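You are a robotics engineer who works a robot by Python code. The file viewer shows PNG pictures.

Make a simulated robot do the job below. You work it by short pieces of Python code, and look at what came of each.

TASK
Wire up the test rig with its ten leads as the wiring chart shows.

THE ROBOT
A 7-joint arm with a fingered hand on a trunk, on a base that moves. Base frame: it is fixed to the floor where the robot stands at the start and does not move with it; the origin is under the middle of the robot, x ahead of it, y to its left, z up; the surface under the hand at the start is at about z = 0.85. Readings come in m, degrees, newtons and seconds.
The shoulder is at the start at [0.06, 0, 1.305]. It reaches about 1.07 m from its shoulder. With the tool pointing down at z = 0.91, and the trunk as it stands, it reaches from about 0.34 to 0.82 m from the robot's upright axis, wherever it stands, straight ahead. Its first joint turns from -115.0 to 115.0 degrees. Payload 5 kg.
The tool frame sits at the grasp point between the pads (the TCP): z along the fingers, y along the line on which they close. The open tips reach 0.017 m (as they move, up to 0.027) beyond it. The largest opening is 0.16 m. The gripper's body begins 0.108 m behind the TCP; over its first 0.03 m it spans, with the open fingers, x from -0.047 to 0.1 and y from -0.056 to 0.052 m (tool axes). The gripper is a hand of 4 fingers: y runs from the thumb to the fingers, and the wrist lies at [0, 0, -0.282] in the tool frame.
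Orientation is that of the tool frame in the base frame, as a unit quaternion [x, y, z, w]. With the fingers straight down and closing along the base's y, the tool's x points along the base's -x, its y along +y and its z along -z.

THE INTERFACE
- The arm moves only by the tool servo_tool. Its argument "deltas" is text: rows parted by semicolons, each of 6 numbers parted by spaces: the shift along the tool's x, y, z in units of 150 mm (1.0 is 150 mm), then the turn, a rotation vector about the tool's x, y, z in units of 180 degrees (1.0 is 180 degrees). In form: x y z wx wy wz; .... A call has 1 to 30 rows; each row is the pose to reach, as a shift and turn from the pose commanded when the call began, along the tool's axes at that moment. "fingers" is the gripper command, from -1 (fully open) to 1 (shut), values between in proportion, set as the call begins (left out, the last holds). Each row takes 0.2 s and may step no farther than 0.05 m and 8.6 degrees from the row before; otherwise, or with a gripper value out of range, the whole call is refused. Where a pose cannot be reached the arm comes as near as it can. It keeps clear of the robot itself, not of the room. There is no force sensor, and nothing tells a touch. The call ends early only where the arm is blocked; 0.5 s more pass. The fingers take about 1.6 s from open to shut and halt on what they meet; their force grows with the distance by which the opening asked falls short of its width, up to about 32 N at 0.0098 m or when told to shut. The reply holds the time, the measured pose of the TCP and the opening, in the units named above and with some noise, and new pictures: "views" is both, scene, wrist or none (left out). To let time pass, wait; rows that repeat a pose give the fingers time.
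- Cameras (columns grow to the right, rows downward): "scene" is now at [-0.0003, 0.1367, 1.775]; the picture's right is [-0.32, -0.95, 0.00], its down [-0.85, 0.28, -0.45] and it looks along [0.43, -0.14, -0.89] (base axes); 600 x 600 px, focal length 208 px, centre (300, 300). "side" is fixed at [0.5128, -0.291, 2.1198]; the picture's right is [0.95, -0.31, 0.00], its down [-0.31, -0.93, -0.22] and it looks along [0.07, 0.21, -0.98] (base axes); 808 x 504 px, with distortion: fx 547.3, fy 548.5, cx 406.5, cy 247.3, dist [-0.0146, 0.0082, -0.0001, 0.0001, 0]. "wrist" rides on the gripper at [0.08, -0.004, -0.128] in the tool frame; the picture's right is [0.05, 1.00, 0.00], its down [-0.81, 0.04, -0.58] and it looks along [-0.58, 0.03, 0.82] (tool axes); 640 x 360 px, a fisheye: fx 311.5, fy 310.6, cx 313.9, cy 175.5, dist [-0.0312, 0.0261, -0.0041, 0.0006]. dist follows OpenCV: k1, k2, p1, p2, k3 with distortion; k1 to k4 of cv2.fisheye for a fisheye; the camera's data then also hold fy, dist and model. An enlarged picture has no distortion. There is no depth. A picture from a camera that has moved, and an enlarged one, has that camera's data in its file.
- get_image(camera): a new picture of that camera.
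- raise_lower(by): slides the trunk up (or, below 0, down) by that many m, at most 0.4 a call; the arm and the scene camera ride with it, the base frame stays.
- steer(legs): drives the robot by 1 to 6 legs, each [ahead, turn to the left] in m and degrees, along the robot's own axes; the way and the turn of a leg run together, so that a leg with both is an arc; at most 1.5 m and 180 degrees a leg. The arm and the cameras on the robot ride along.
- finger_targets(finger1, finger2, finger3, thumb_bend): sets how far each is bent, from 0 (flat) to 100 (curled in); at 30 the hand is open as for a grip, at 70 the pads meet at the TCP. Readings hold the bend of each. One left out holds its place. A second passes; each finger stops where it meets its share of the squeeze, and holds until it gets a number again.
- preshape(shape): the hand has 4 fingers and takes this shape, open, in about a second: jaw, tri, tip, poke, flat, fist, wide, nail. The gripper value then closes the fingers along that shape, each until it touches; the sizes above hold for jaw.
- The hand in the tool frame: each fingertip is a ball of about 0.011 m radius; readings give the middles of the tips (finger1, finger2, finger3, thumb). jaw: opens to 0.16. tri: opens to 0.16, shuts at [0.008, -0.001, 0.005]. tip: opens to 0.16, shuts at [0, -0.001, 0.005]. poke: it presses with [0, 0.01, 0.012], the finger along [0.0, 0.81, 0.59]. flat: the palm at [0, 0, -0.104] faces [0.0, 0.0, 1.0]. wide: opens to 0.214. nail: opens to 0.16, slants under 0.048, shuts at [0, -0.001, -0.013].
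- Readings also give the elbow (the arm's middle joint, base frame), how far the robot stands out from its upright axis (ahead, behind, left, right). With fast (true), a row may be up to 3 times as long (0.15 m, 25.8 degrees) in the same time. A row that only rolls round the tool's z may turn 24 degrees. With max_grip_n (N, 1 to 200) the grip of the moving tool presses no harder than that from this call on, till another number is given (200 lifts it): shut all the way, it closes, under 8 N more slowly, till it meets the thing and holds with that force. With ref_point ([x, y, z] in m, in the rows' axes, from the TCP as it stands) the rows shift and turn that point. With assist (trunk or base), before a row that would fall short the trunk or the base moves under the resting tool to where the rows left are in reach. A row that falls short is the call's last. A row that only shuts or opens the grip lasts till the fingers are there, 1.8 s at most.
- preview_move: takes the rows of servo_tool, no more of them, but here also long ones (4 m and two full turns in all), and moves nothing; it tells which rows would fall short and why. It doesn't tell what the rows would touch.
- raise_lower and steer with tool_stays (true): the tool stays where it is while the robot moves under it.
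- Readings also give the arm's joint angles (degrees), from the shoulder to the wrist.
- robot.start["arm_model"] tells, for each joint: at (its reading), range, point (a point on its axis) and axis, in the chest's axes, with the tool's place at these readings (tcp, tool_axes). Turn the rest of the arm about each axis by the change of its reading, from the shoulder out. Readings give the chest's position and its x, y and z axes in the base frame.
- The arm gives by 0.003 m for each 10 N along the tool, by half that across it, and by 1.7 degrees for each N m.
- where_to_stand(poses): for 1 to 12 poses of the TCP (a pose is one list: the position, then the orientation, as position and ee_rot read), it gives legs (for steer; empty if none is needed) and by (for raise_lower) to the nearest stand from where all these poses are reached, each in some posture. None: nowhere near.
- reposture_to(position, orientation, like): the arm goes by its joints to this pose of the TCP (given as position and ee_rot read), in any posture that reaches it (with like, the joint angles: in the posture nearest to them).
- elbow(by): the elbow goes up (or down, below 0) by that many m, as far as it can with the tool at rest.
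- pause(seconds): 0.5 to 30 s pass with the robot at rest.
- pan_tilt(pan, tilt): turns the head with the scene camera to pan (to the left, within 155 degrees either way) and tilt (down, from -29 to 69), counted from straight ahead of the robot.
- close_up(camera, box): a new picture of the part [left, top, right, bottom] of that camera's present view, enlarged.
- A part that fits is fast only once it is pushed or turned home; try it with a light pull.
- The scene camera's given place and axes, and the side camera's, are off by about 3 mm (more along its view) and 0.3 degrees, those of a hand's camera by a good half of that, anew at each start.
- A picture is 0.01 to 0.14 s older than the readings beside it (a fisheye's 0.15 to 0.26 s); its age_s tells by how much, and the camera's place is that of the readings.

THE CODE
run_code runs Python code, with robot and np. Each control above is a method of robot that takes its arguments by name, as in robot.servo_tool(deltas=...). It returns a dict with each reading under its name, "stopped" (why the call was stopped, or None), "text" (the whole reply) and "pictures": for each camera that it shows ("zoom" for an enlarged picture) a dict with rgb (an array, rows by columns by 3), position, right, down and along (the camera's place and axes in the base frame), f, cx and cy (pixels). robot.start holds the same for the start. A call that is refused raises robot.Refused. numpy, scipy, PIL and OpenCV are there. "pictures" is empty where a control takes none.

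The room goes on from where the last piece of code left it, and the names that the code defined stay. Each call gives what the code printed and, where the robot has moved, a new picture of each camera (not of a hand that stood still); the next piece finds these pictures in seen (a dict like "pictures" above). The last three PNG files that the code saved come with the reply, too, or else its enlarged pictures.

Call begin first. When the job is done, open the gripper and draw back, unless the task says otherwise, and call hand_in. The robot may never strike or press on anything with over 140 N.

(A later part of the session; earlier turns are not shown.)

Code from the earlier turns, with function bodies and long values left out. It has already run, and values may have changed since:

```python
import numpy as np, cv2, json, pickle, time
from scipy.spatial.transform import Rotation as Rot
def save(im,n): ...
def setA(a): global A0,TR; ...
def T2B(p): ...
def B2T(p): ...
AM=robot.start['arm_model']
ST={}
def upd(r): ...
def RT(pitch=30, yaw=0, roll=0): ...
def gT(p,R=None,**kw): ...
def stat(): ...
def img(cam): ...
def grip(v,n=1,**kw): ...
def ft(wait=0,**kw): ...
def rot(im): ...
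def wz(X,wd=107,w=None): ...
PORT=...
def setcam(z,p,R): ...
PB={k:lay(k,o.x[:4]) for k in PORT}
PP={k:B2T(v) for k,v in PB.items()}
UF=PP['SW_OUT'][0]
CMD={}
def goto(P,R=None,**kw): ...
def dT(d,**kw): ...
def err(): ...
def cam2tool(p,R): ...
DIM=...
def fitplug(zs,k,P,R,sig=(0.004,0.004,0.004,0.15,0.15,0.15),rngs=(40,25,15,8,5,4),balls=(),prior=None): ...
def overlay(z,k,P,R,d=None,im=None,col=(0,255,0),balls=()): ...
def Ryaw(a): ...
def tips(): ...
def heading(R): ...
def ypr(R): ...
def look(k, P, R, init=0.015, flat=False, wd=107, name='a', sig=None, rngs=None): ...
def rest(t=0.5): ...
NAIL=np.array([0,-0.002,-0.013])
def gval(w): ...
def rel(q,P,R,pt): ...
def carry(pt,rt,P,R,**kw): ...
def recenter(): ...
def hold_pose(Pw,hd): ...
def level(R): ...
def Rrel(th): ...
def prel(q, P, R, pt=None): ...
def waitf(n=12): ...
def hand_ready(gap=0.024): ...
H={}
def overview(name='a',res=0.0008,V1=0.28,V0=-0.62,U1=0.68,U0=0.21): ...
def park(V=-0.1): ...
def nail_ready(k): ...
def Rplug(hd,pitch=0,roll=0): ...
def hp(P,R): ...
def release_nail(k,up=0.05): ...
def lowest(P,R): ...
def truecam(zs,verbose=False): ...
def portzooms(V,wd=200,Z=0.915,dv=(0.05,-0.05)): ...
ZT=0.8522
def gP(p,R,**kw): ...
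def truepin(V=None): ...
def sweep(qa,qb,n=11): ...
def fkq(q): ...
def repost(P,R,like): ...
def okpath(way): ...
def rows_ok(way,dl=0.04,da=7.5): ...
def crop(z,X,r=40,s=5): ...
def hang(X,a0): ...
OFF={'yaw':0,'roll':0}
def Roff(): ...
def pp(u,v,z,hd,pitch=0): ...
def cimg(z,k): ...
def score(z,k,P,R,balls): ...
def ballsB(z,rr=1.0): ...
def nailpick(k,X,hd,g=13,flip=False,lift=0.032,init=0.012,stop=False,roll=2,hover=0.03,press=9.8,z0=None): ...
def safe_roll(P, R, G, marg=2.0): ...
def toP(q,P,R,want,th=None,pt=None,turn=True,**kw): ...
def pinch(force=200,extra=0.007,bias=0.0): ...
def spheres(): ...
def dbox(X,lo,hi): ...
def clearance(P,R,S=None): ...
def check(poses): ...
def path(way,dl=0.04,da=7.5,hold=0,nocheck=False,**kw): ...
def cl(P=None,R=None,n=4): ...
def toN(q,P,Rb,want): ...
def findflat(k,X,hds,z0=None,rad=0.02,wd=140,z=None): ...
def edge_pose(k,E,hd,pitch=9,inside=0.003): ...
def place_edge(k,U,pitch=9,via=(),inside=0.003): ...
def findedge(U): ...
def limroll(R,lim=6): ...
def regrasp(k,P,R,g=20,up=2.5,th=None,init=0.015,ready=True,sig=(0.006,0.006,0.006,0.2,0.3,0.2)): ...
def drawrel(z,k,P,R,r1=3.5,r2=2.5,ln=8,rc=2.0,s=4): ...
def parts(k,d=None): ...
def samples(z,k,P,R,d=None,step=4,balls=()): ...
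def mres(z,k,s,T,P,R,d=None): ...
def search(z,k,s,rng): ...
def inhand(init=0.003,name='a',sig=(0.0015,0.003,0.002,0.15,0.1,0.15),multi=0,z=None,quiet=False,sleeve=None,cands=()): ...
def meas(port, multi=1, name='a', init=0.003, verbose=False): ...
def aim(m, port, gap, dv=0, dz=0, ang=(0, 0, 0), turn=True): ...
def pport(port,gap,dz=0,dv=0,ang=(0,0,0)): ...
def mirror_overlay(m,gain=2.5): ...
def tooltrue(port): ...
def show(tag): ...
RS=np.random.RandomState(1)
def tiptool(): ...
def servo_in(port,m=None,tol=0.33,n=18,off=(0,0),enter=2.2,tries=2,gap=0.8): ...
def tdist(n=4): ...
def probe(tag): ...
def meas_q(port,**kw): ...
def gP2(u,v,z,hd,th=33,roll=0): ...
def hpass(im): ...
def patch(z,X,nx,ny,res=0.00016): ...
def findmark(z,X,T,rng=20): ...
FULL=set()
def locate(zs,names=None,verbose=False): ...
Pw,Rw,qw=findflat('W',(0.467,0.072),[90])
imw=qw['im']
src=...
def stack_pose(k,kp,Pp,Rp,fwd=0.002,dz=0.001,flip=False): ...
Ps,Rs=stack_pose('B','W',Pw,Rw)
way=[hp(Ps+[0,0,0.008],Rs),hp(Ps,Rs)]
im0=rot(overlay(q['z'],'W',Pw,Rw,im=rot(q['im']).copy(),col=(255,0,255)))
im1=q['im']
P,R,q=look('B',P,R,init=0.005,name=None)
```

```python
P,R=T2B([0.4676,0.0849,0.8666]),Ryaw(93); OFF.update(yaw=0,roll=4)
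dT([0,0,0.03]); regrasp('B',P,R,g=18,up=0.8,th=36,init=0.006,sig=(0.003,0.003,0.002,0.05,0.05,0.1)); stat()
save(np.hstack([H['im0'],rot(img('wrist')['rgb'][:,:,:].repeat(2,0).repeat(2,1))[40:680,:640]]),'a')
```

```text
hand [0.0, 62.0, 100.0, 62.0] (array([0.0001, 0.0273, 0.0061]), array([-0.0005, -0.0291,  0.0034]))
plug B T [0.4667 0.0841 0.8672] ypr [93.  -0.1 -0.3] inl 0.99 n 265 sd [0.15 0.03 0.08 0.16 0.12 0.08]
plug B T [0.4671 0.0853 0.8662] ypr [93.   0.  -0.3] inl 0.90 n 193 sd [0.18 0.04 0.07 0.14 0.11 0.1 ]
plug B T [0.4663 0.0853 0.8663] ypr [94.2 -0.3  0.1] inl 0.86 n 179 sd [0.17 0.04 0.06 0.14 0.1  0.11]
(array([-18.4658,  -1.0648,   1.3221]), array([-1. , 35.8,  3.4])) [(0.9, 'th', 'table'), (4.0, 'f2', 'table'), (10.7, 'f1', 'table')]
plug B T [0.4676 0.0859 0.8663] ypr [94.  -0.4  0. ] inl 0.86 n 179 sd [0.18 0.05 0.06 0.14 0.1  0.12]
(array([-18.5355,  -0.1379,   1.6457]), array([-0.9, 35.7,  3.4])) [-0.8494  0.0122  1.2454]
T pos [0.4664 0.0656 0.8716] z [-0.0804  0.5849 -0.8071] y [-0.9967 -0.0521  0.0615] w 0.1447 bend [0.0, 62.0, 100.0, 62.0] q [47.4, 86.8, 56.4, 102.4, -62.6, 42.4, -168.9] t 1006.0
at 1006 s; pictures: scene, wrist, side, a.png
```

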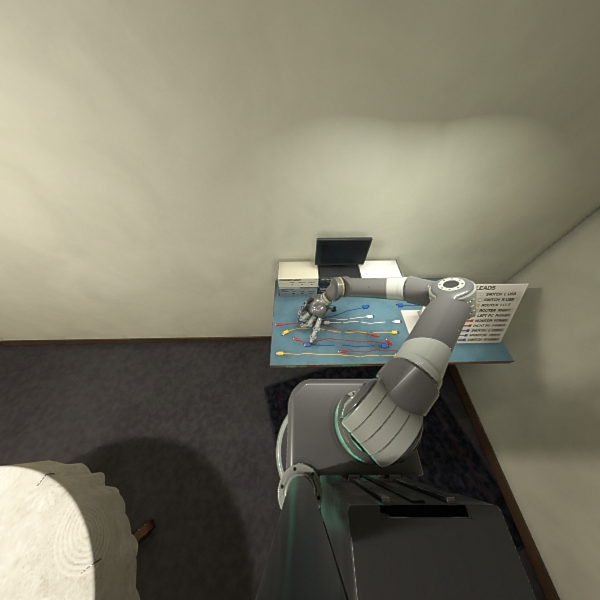

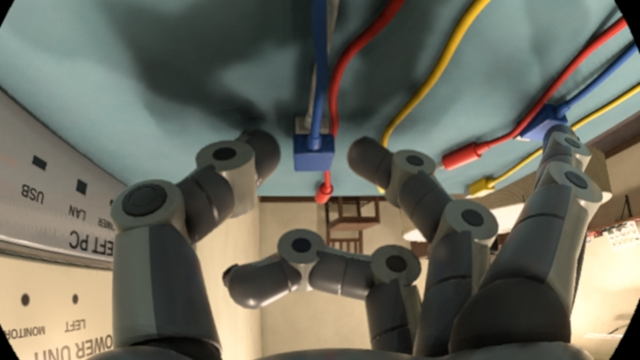

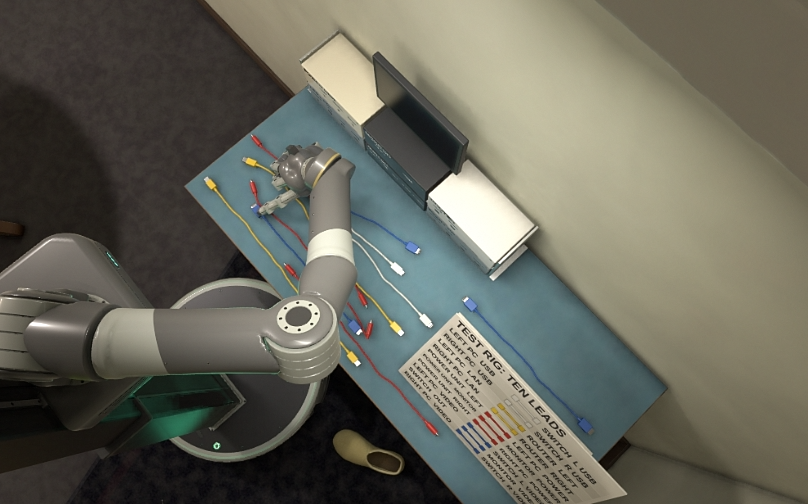

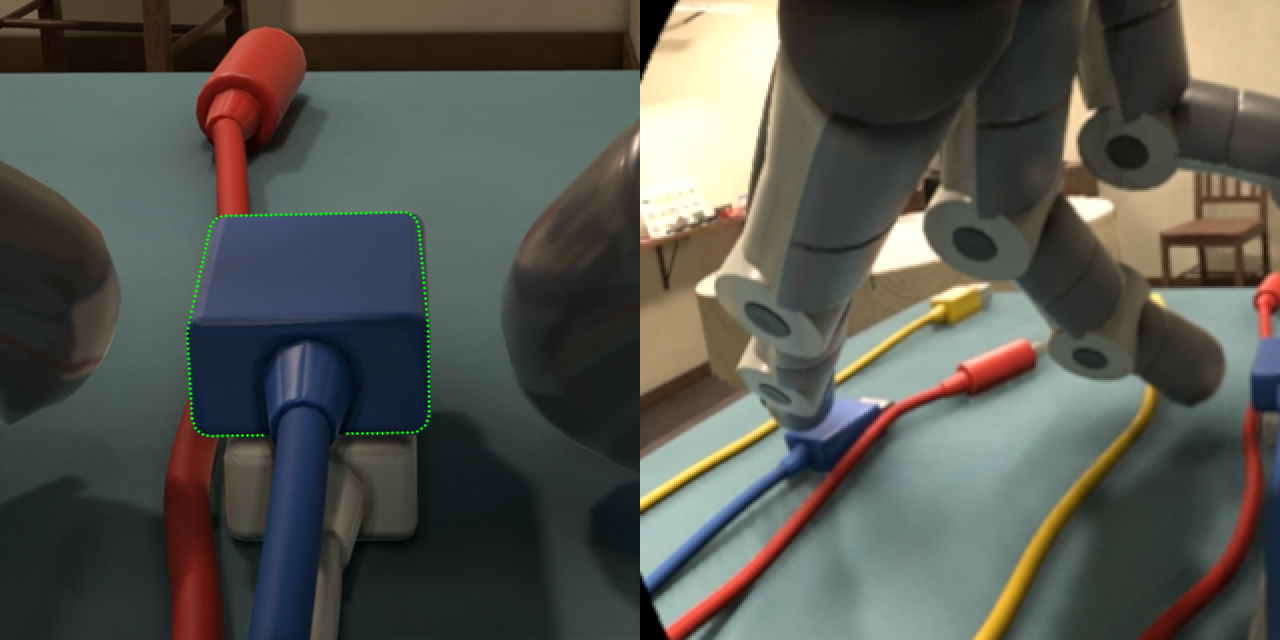

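```python
upd(robot.servo_tool(deltas='0 0 0 0 0 0',max_grip_n=200))
ims=[]
for b in (64.6,66.4,67.4):
    ft(0.5,finger2=b,thumb_bend=b); print(b,ST['bend'],tdist(1)); q=inhand(init=0.003,multi=1,name=None); ims.append(q['im'])
save(np.hstack(ims),'a')
```

```text
64.6 [0.0, 64.0, 100.0, 64.0] [ 48.6  -0.1  22.8   7.2  -0.6 -25.7   4.6]
   in hand [-16.7  -2.2   0.3] [ 1.9 35.7  3.7] inl 0.91 sc 208 sd [0.2 0.  0.1 0.1 0.1 0.1] T [0.466  0.0841 0.8671] [91.1 -0.4 -0.1]
66.4 [0.0, 65.0, 100.0, 67.0] [ 42.    0.5  19.1   5.2  -0.1 -22.9   5.3]
   in hand [-18.3   0.3   2.1] [ 0.7 35.6  1.9] inl 0.90 sc 205 sd [0.1 0.  0.1 0.1 0.1 0.1] T [0.4682 0.0848 0.8679] [92.3 -0.5  1.2]
67.4 [0.0, 69.0, 100.0, 62.0] [ 40.6  -0.5  18.8   8.   -0.6 -21.6   3.5]
   in hand [-18.    0.7   0.8] [ 3.  35.4  3.9] inl 0.77 sc 155 sd [0.2 0.  0.1 0.1 0.1 0.1] T [0.4695 0.0871 0.867 ] [90.1 -0.8 -0.4]
at 1014 s; pictures: scene, wrist, side, a.png
```

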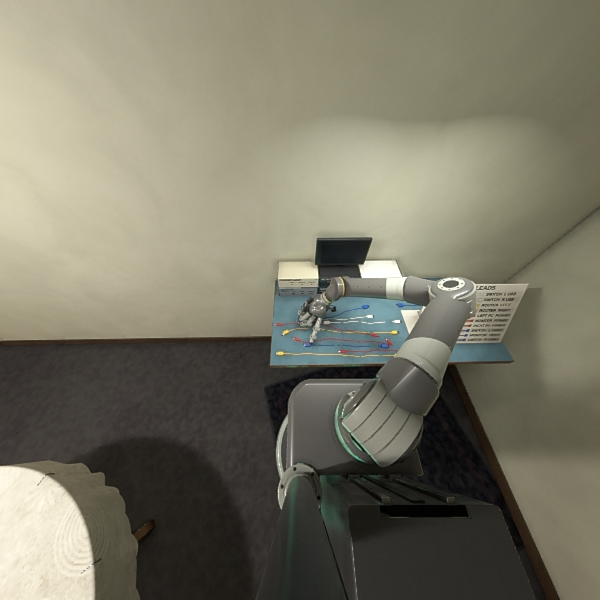

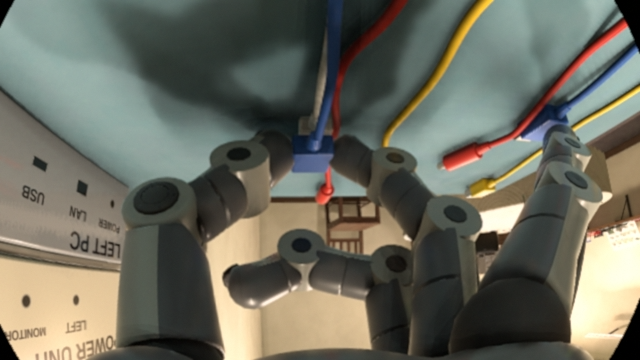

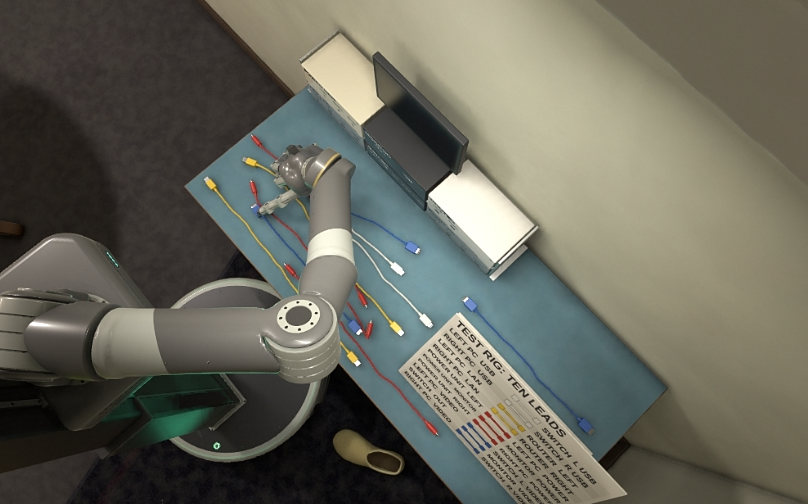

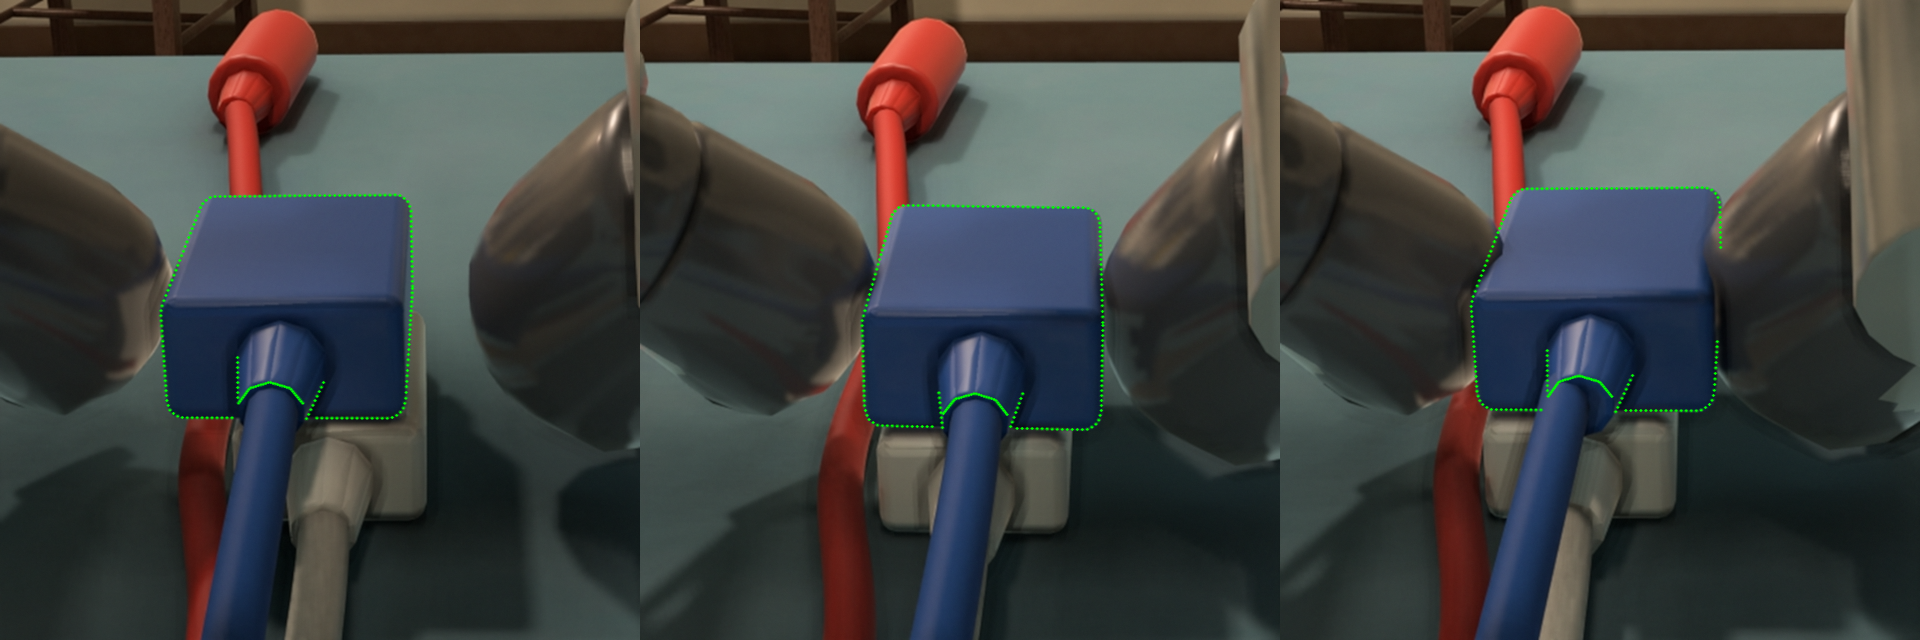

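```python
dT([0,0,0.003],hold=1); rest(); print(ST['bend'],tdist(1)); q=inhand(init=0.003,multi=1,name=None); ims=[q['im']]
for b in (68.2,69.0):
    ft(0.5,finger2=b,thumb_bend=b); print(b,ST['bend'],tdist(2)); q=inhand(init=0.003,multi=1,name=None); ims.append(q['im'])
save(np.hstack(ims),'a')
```

```text
[0.0, 66.0, 100.0, 67.0] [ 38.1   0.   18.    6.3   0.4 -20.1   5.3]
   in hand [-17.6  -0.9   0.4] [ 1.  35.2  1. ] inl 0.85 sc 159 sd [0.2 0.  0.1 0.1 0.1 0.1] T [0.466  0.0857 0.8702] [92.  -0.9  2.7]
68.2 [0.0, 64.0, 100.0, 68.0] [ 37.2  -0.1  20.1   9.9   0.1 -16.7   4.2]
   in hand [-18.4  -3.7   1.4] [ 7.4 35.8 10.2] inl 0.89 sc 149 sd [0.2 0.1 0.1 0.1 0.1 0.1] T [0.4654 0.0868 0.8688] [85.8 -1.1 -6.5]
69.0 [0.0, 62.0, 100.0, 70.0] [ 37.4   0.   24.   10.3  -0.5 -13.    4.8]
   in hand [-18.1  -7.2   0.9] [ 7.4 35.8 10.3] inl 0.89 sc 151 sd [0.2 0.1 0.1 0.1 0.1 0.1] T [0.4619 0.0868 0.869 ] [85.8 -1.1 -6.5]
at 1021 s; pictures: scene, wrist, side, a.png
```

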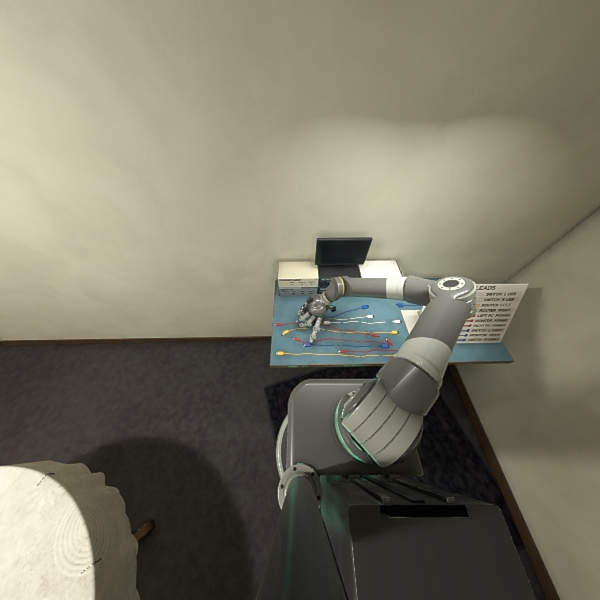

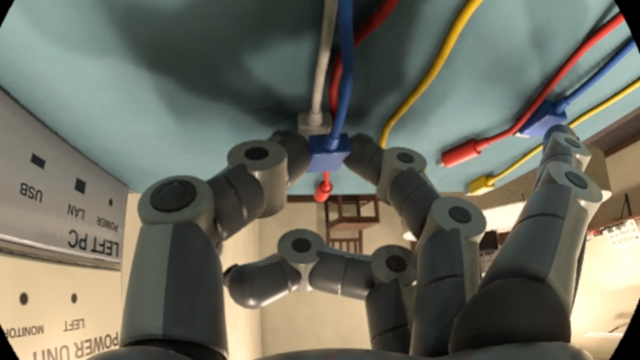

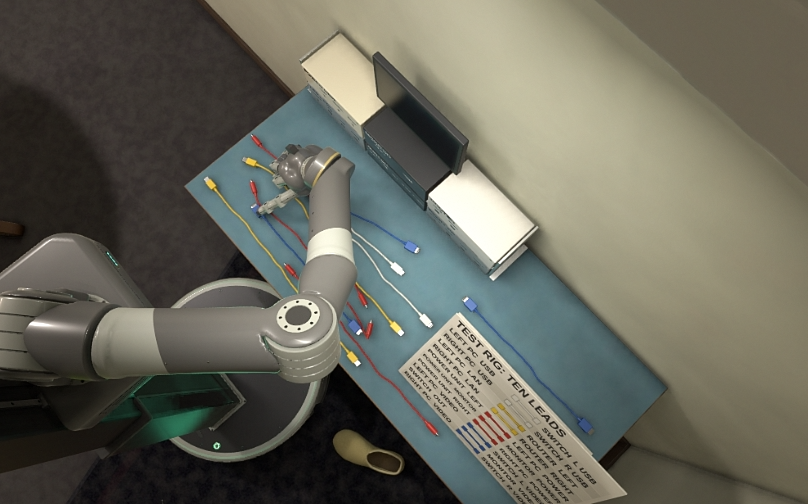

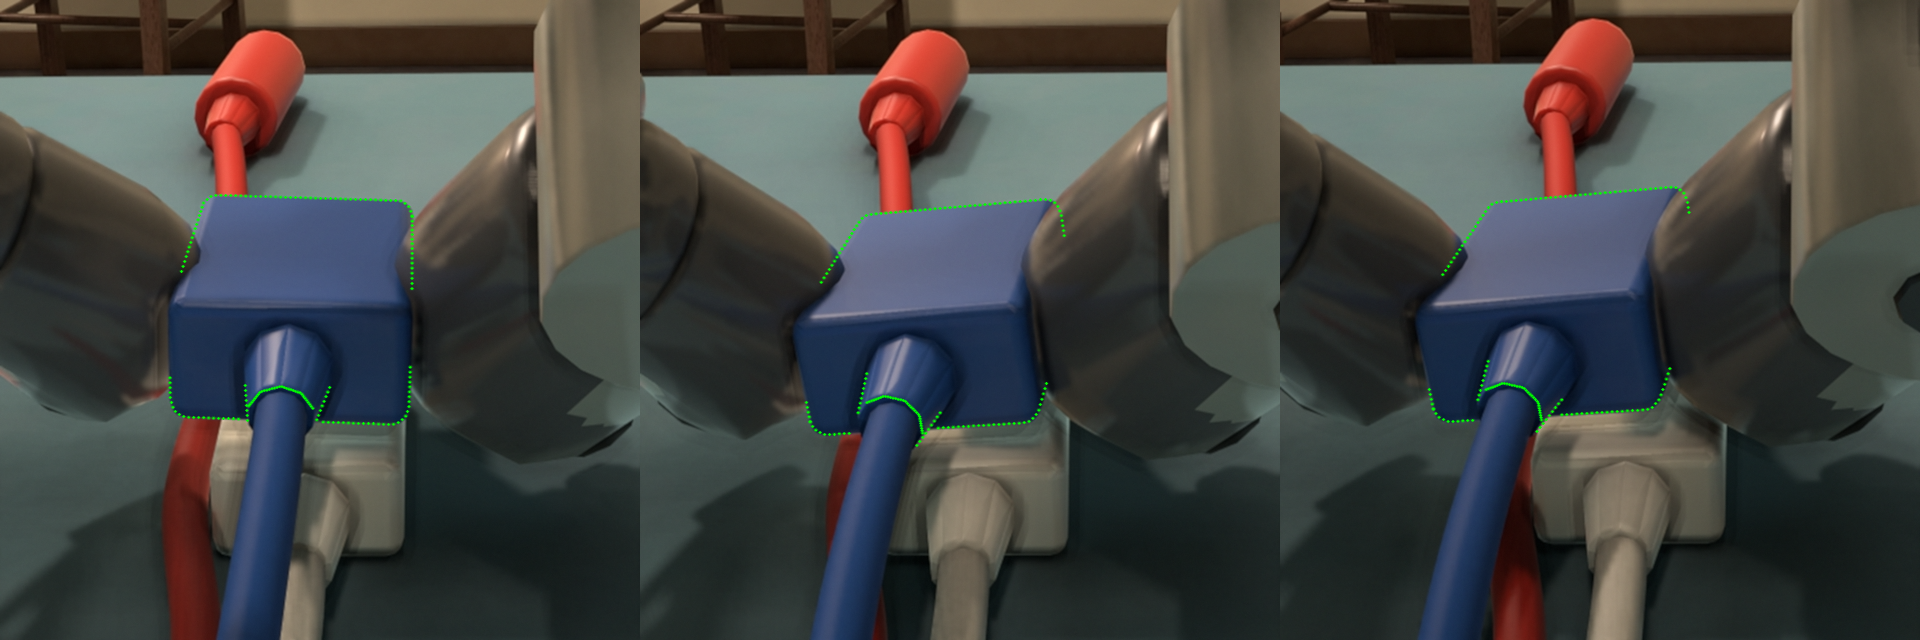

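```python
pt='SW_RVIDEO'
way=[pp(0.465,0.085,0.90,86),pp(0.48,0.04,0.93,55),pp(0.50,-0.05,0.94,20),pp(0.55,-0.17,0.92,0),pport(pt,25,10)]
print(okpath(way),cl(*pport(pt,-9),n=6),ST['elbow'])
path(way,dl=0.025,da=5); rest(); recenter(); stat()
m=meas(pt,multi=1,verbose=True); goto(*aim(m,pt,9),dl=0.008,hold=1); rest(); m=meas(pt,multi=1,verbose=True)
```

```text
True [(4.3, 'th', 'rig'), (5.3, 'f3', 'rig'), (7.3, 'f2', 'rig'), (11.0, 'th', 'table'), (14.0, 'f2', 'table'), (36.2, 'f1', 'table')] [0.3838, -0.2026, 1.3173]
T pos [ 0.5727 -0.2174  0.8911] z [ 0.5639  0.2158 -0.7971] y [-0.1266  0.9764  0.1748] w 0.1288 bend [0.0, 62.0, 100.0, 70.0] q [50.7, 64.0, 29.6, 109.4, -32.9, -12.1, -96.7] t 1026.7
['LPC_VIDEO', 'SW_LVIDEO', 'SW_LUSB', 'RPC_USB'] 26 marks
SW_RVIDEO tip [-25.    0.6  10.6] sh [-34.    0.7  10.6] ypr [-0.3 -0.3 -0.3] | hand [-18.2  -7.7   1. ] [ 7.9 35.8 10.3] inl 0.72 n 30 e 2.1
['SW_LVIDEO', 'SW_LUSB', 'RPC_USB'] 22 marks
SW_RVIDEO tip [-8.6  0.9 -0.6] sh [-17.6   0.9  -0.7] ypr [-0.2 -0.1  0.1] | hand [-18.7  -7.9   1.2] [ 7.8 35.4 10.5] inl 0.85 n 25 e 2.5
at 1029 s; pictures: scene, wrist, side, a.png
```

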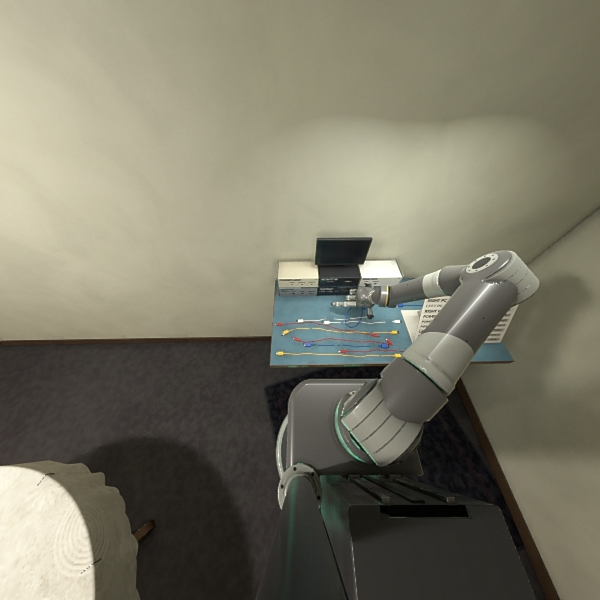

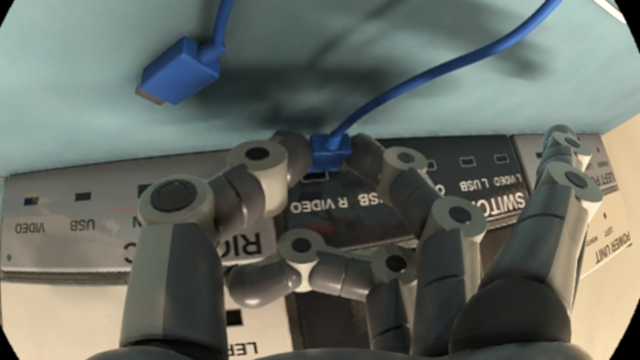

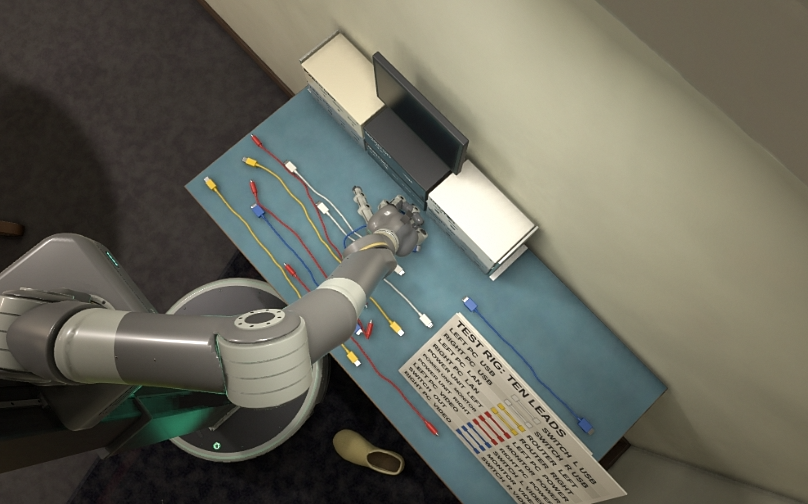

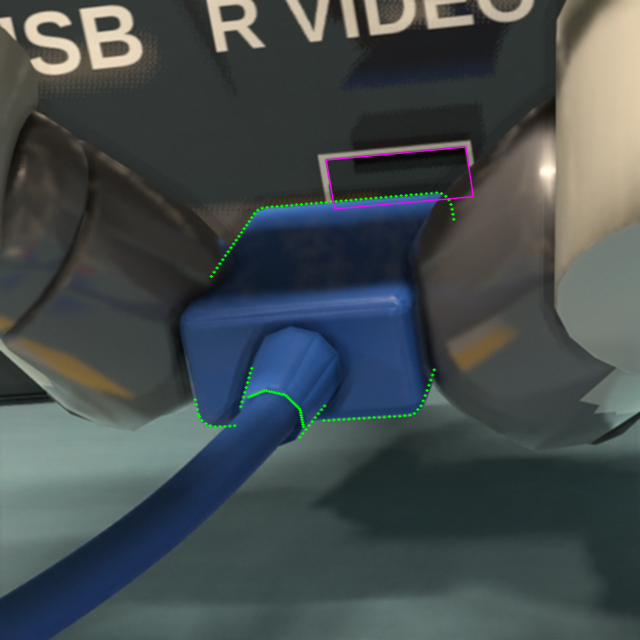

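```python
src='''
def lineup(port,m=None,tol=0.35,n=14,off=(0,0.3),gap=1.9):
    O=[]; Rb=CMD['R'].copy(); off=np.array([0,off[0],off[1]]); log=[]
    for i in range(n):
        if m is None: m=meas_q(port,multi=0,init=0)
        if m['q']['inl']<0.5: save(m['im'],'a'); raise RuntimeError('lost the plug')
        e=m['tip']-off; tt=tiptool(); log.append(e.round(1).tolist())
        if e[0]>=-1.0: dT([-0.002,0,0],hold=1); rest(); m=None; continue
        O.append(B2T(m['Pt']+m['Rt']@tt-CMD['P']-CMD['R']@tt))
        t=tol+0.025*max(0,i-4)
        if abs(e[1])<t and abs(e[2])<t and e[0]>-2.6: break
        g=gap if (e[0]>-5 or len(O)>1) else 3.0
        Rn=TR@Rot.from_rotvec(RS.uniform(-1,1,3)*np.radians(0.3)).as_matrix()@TR.T@Rb
        goto(T2B(PP[port]+(off-[g,0,0])/1000-np.mean(O[-6:],0))-Rn@tt,Rn,dl=0.004,hold=1); rest(); m=None
    if m is None: m=meas_q(port,multi=0,init=0)
    print('lineup',len(log),log[-3:],m['ypr'].round(1)); m['O']=np.mean(O[-6:],0); return m
def defl(m,O):
    tt=tiptool(); return (B2T(m['Pt']+m['Rt']@tt-CMD['P']-CMD['R']@tt)-O)*1000
def plog(m,O,tag=''):
    a,b=tips(); print(tag,'tip',m['tip'].round(1),'ypr',m['ypr'].round(1),'give',defl(m,O).round(1),'hand',m['rel'].round(1),'d %.1f inl %.2f'%(np.linalg.norm(a-b)*1000,m['q']['inl']))
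'''
open('lib33.py','w').write(src); exec(src)
m=lineup(pt,m); O=m['O']; ims=[m['im']]
dT([(1.5-m['tip'][0])/1000,0,0],dl=0.01,hold=1); rest(); m=meas_q(pt,multi=0,init=0); plog(m,O)
for i in range(10):
    if defl(m,O)[0]<-3.3 or m['q']['inl']<0.5: break
    dT([0.0015,0,0],hold=1); rest(); m=meas_q(pt,multi=0,init=0); plog(m,O)
save(np.hstack(ims+[m['im']]),'a')
```

```text
lineup 3 [[-8.6, 0.9, -0.9], [-3.7, -0.7, 0.6], [-1.6, 0.2, 0.3]] [ 0.2 -0.7 -0.3]
 tip [1.2 1.3 0.5] ypr [ 0.6 -0.5 -0.5] give [-0.3  0.8  0.2] hand [-18.1  -7.9   0.8   7.5  35.6  11. ] d 38.0 inl 0.89
 tip [1.7 0.9 0.4] ypr [ 0.3 -0.3 -0.2] give [-0.8  0.5  0.1] hand [-17.6  -8.    0.7   7.9  35.7  10.7] d 38.0 inl 0.82
 tip [3.3 1.  0.2] ypr [ 0.4 -0.   0. ] give [-1.3  0.2  0.4] hand [-18.2  -8.3   1.    7.8  36.2  10.4] d 37.0 inl 0.87
 tip [3.5 0.8 0.3] ypr [ 0.4 -0.2 -0.1] give [-2.  -0.1  0.2] hand [-17.5  -8.4   0.7   7.8  36.1  10.6] d 37.0 inl 0.90
 tip [4.1 0.9 0.1] ypr [-0.1 -0.8 -0.2] give [-3.3  0.1 -0.1] hand [-17.9  -8.6   1.    8.2  35.5  10.7] d 37.0 inl 0.89
 tip [4.7 0.6 0.4] ypr [-0.5 -1.1 -0.8] give [-3.5 -0.1 -0.4] hand [-17.1  -8.6   0.5   8.6  35.   11.5] d 37.0 inl 0.88
at 1037 s; pictures: scene, wrist, side, a.png
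```

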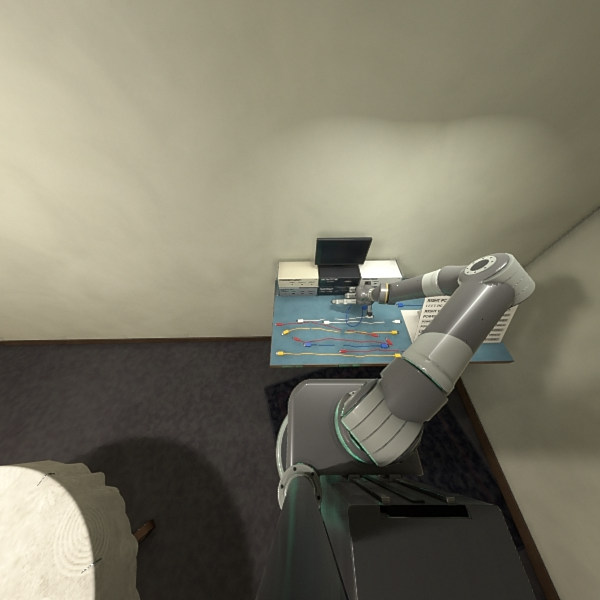

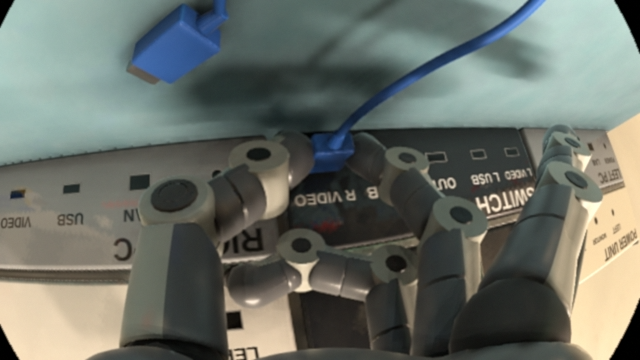

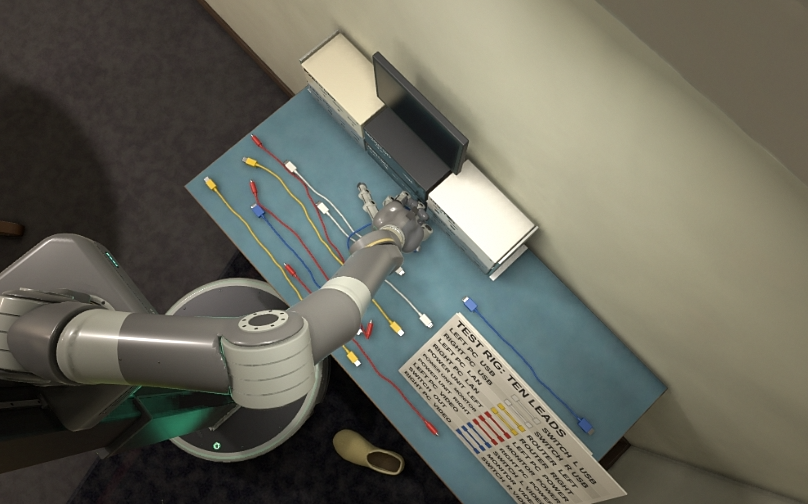

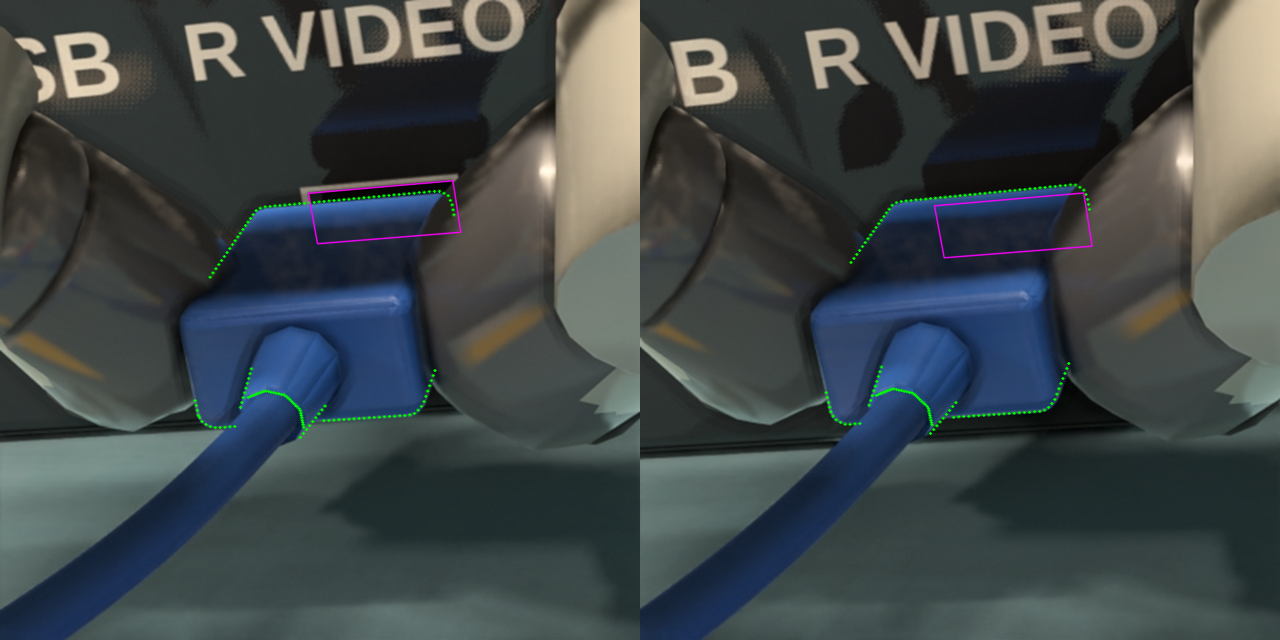

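```python
for i in range(9):
    if defl(m,O)[0]<-7 or m['q']['inl']<0.5 or m['rel'][0]>-13.5 or abs(m['ypr'][1])>6: break
    dT([0.0013,0,0],hold=1); rest(); m=meas_q(pt,multi=0,init=0); plog(m,O)
save(m['im'],'a'); print(cl(m['Pt'],m['Rt']))
```

```text
tip [4.6 0.4 0.5] ypr [-1.2 -0.5 -0.9] give [-4.5  0.2 -0.1] hand [-16.7  -8.5   0.3   9.3  35.6  11.5] d 37.0 inl 0.88
 tip [5.  0.4 0.6] ypr [-1.4 -0.9 -1. ] give [-5.   0.1 -0.4] hand [-16.3  -8.6   0.2   9.5  35.2  11.6] d 37.0 inl 0.88
 tip [5.9 0.5 0.5] ypr [-1.2 -1.  -1.1] give [-5.2 -0.2 -0.6] hand [-16.1  -8.8   0.1   9.3  35.2  11.8] d 38.1 inl 0.85
 tip [8.2 0.3 0.5] ypr [-1.3  0.7 -1. ] give [-3.7 -0.1 -0. ] hand [-15.7  -8.6  -0.    9.6  36.8  11.4] d 38.1 inl 0.84
 tip [9.9 0.7 0.3] ypr [-1.2 -0.7 -1. ] give [-4.2 -0.1 -0.3] hand [-16.4  -9.    0.3   9.3  35.6  11.6] d 38.1 inl 0.82
Traceback (most recent call last):
  File "code106", line 3, in <module>
    dT([0.0013,0,0],hold=1); rest(); m=meas_q(pt,multi=0,init=0); plog(m,O)
    ~~^^^^^^^^^^^^^^^^^^^^^
RuntimeError: would touch: [(np.float64(-2.6), 'f3', 'rig'), (np.float64(-2.5), 'th', 'rig')]
at 1043 s; pictures: scene, wrist, side, a.png
```

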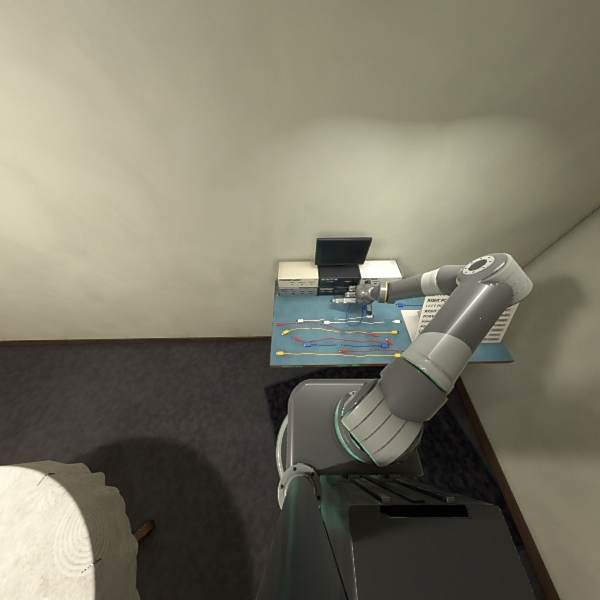

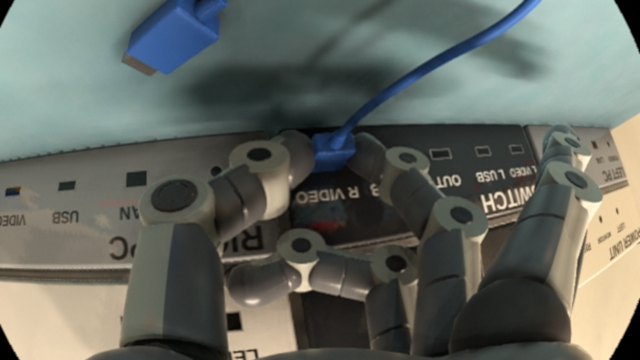

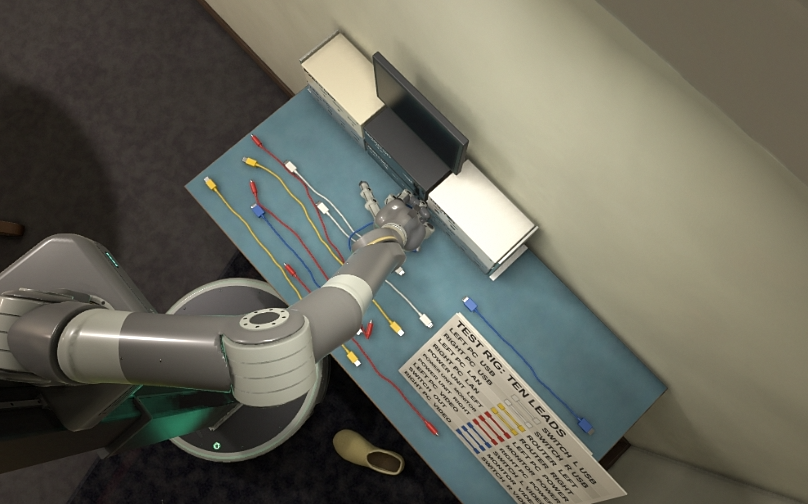

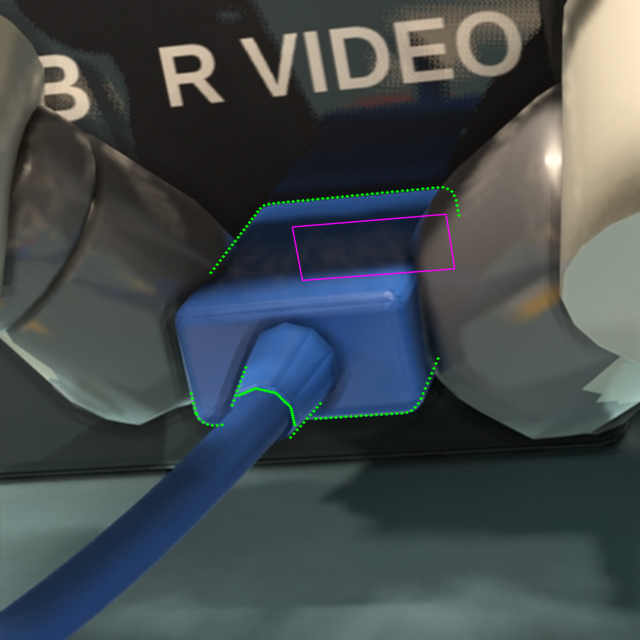

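```python
dT([0.0013,0,0],hold=1,nocheck=True); rest(); m=meas_q(pt,multi=0,init=0); plog(m,O,'more')
d=defl(m,O); dT(d/1000,hold=1,dl=0.002,nocheck=True); rest(); m=meas_q(pt,multi=0,init=0); plog(m,O,'relaxed')
dT([-0.0016,0,0],hold=1); rest(); m=meas_q(pt,multi=0,init=0); plog(m,O,'pull')
d=defl(m,O); dT(d/1000-[0.0000,0,0],hold=1); rest(); m=meas_q(pt,multi=0,init=0); plog(m,O,'relaxed'); im0=m['im']; print(tips())
```

```text
more tip [10.1  0.7  0.2] ypr [-0.2 -0.  -1.1] give [-5.2 -0.5 -0.1] hand [-16.5  -9.1   0.3   8.5  36.2  11.6] d 38.1 inl 0.83
relaxed tip [9.7 0.7 0.3] ypr [-0.1 -0.2 -0.9] give [-0.7 -0.  -0. ] hand [-16.9  -8.9   0.2   8.3  36.1  11.4] d 38.9 inl 0.82
pull tip [9.6 0.6 0.4] ypr [-0.1  0.  -0.8] give [0.6 0.  0.2] hand [-17.   -8.8   0.4   8.3  36.4  11.2] d 38.9 inl 0.84
relaxed tip [10.1  0.8  0.3] ypr [-0.  -0.2 -0.8] give [0.  0.  0.3] hand [-17.4  -9.    0.7   8.2  36.3  11.2] d 38.9 inl 0.82
(array([0.0002, 0.0259, 0.0101]), array([-0.0008, -0.0126,  0.0045]))
at 1048 s; pictures: scene, wrist, side, a.png
```

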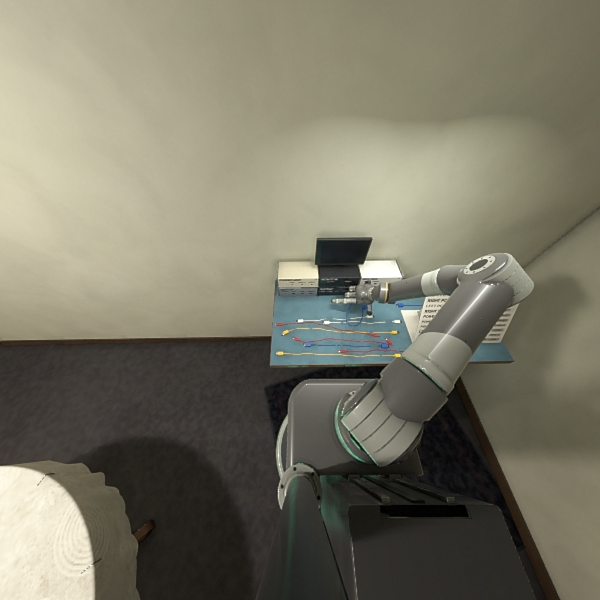

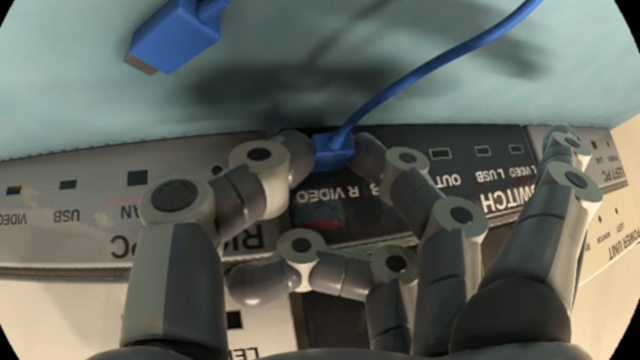

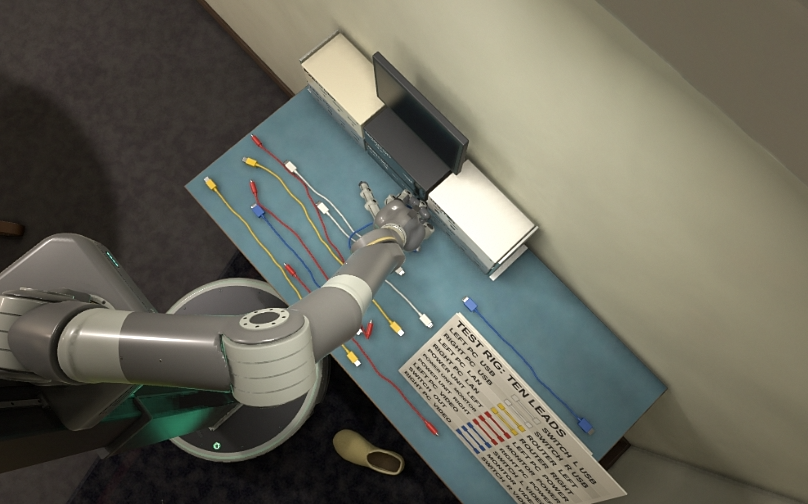

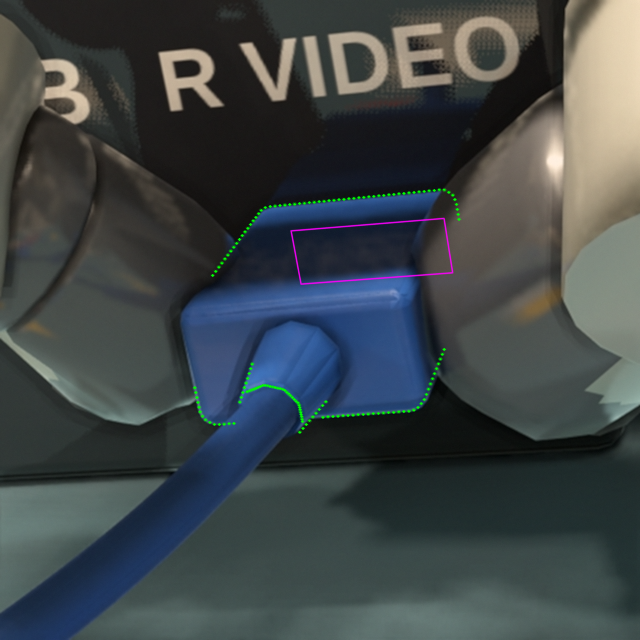

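```python
src='''
def letgo(marg=0.005,back=0.03,up=0.02):
    a,b=tips(); f2=70-(a[1]+marg+0.002-0.011)/0.0019; th=70-(-b[1]+marg+0.002-0.013)/0.0019
    ft(0.5,finger2=float(f2),thumb_bend=float(th)); print('open',ST['bend'],tips())
def seated(port,k=None,name='a',wd=107):
    # pose of a plug that sits in a socket, from the hand camera
    k=k or PORT[port][2]; X=PP[port]; z=wz(PB[port]-T2B([0.016,0,0]),wd)
    zs=[z]+[wz(T2B([UF,X[1]+d,0.9]),180) for d in (0.11,-0.11) if -0.47<X[1]+d<0.21]; r=locate(zs); zt=setcam(z,r[0],r[1])
    Pt,Rt=cam2tool(r[0],r[1]); b=ballsB(zt); best=None
    for dx in (0,-0.003,-0.006):
        P,R,q=fitplug([zt],k,PB[port]+T2B([dx,0,0]),Ryaw(0),sig=(0.004,0.001,0.001,0.05,0.05,0.05),rngs=(12,8,5,3),balls=b); sc=score(zt,k,P,R,b)
        if best is None or sc>best[0]: best=(sc,P,R,q)
    sc,P,R,q=best; im=rot(overlay(zt,k,P,R,balls=b))
    if name: save(im,name)
    print(port,'shoulder',((B2T(P)-X)*1000).round(1),ypr(R).round(1),'inl %.2f'%q['inl']); return im
'''
open('lib34.py','w').write(src); exec(src)
letgo(); FULL.add(pt)
dT([-0.012,0,0.022],dl=0.008); rest(); seated(pt)
dT([-0.03,0,0.05]); park(); ps=overview('b'); stat()
```

```text
open [0.0, 58.0, 100.0, 66.0] (array([0.0001, 0.0346, 0.0057]), array([ 0.    , -0.0199,  0.0049]))
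SW_RVIDEO shoulder [-2.2 -0.3  1.5] [ 0.1  1.4 -0.5] inl 1.00
T pos [0.4484 0.4184 1.1551] z [ 0.3371  0.0477 -0.9403] y [-0.1406  0.9901 -0.0002] w 0.1361 bend [0.0, 58.0, 100.0, 66.0] q [-73.9, 39.4, -29.4, 88.4, -5.9, 48.3, -63.3] t 1057.4
at 1057 s; pictures: scene, wrist, side, a.png, b.png
```

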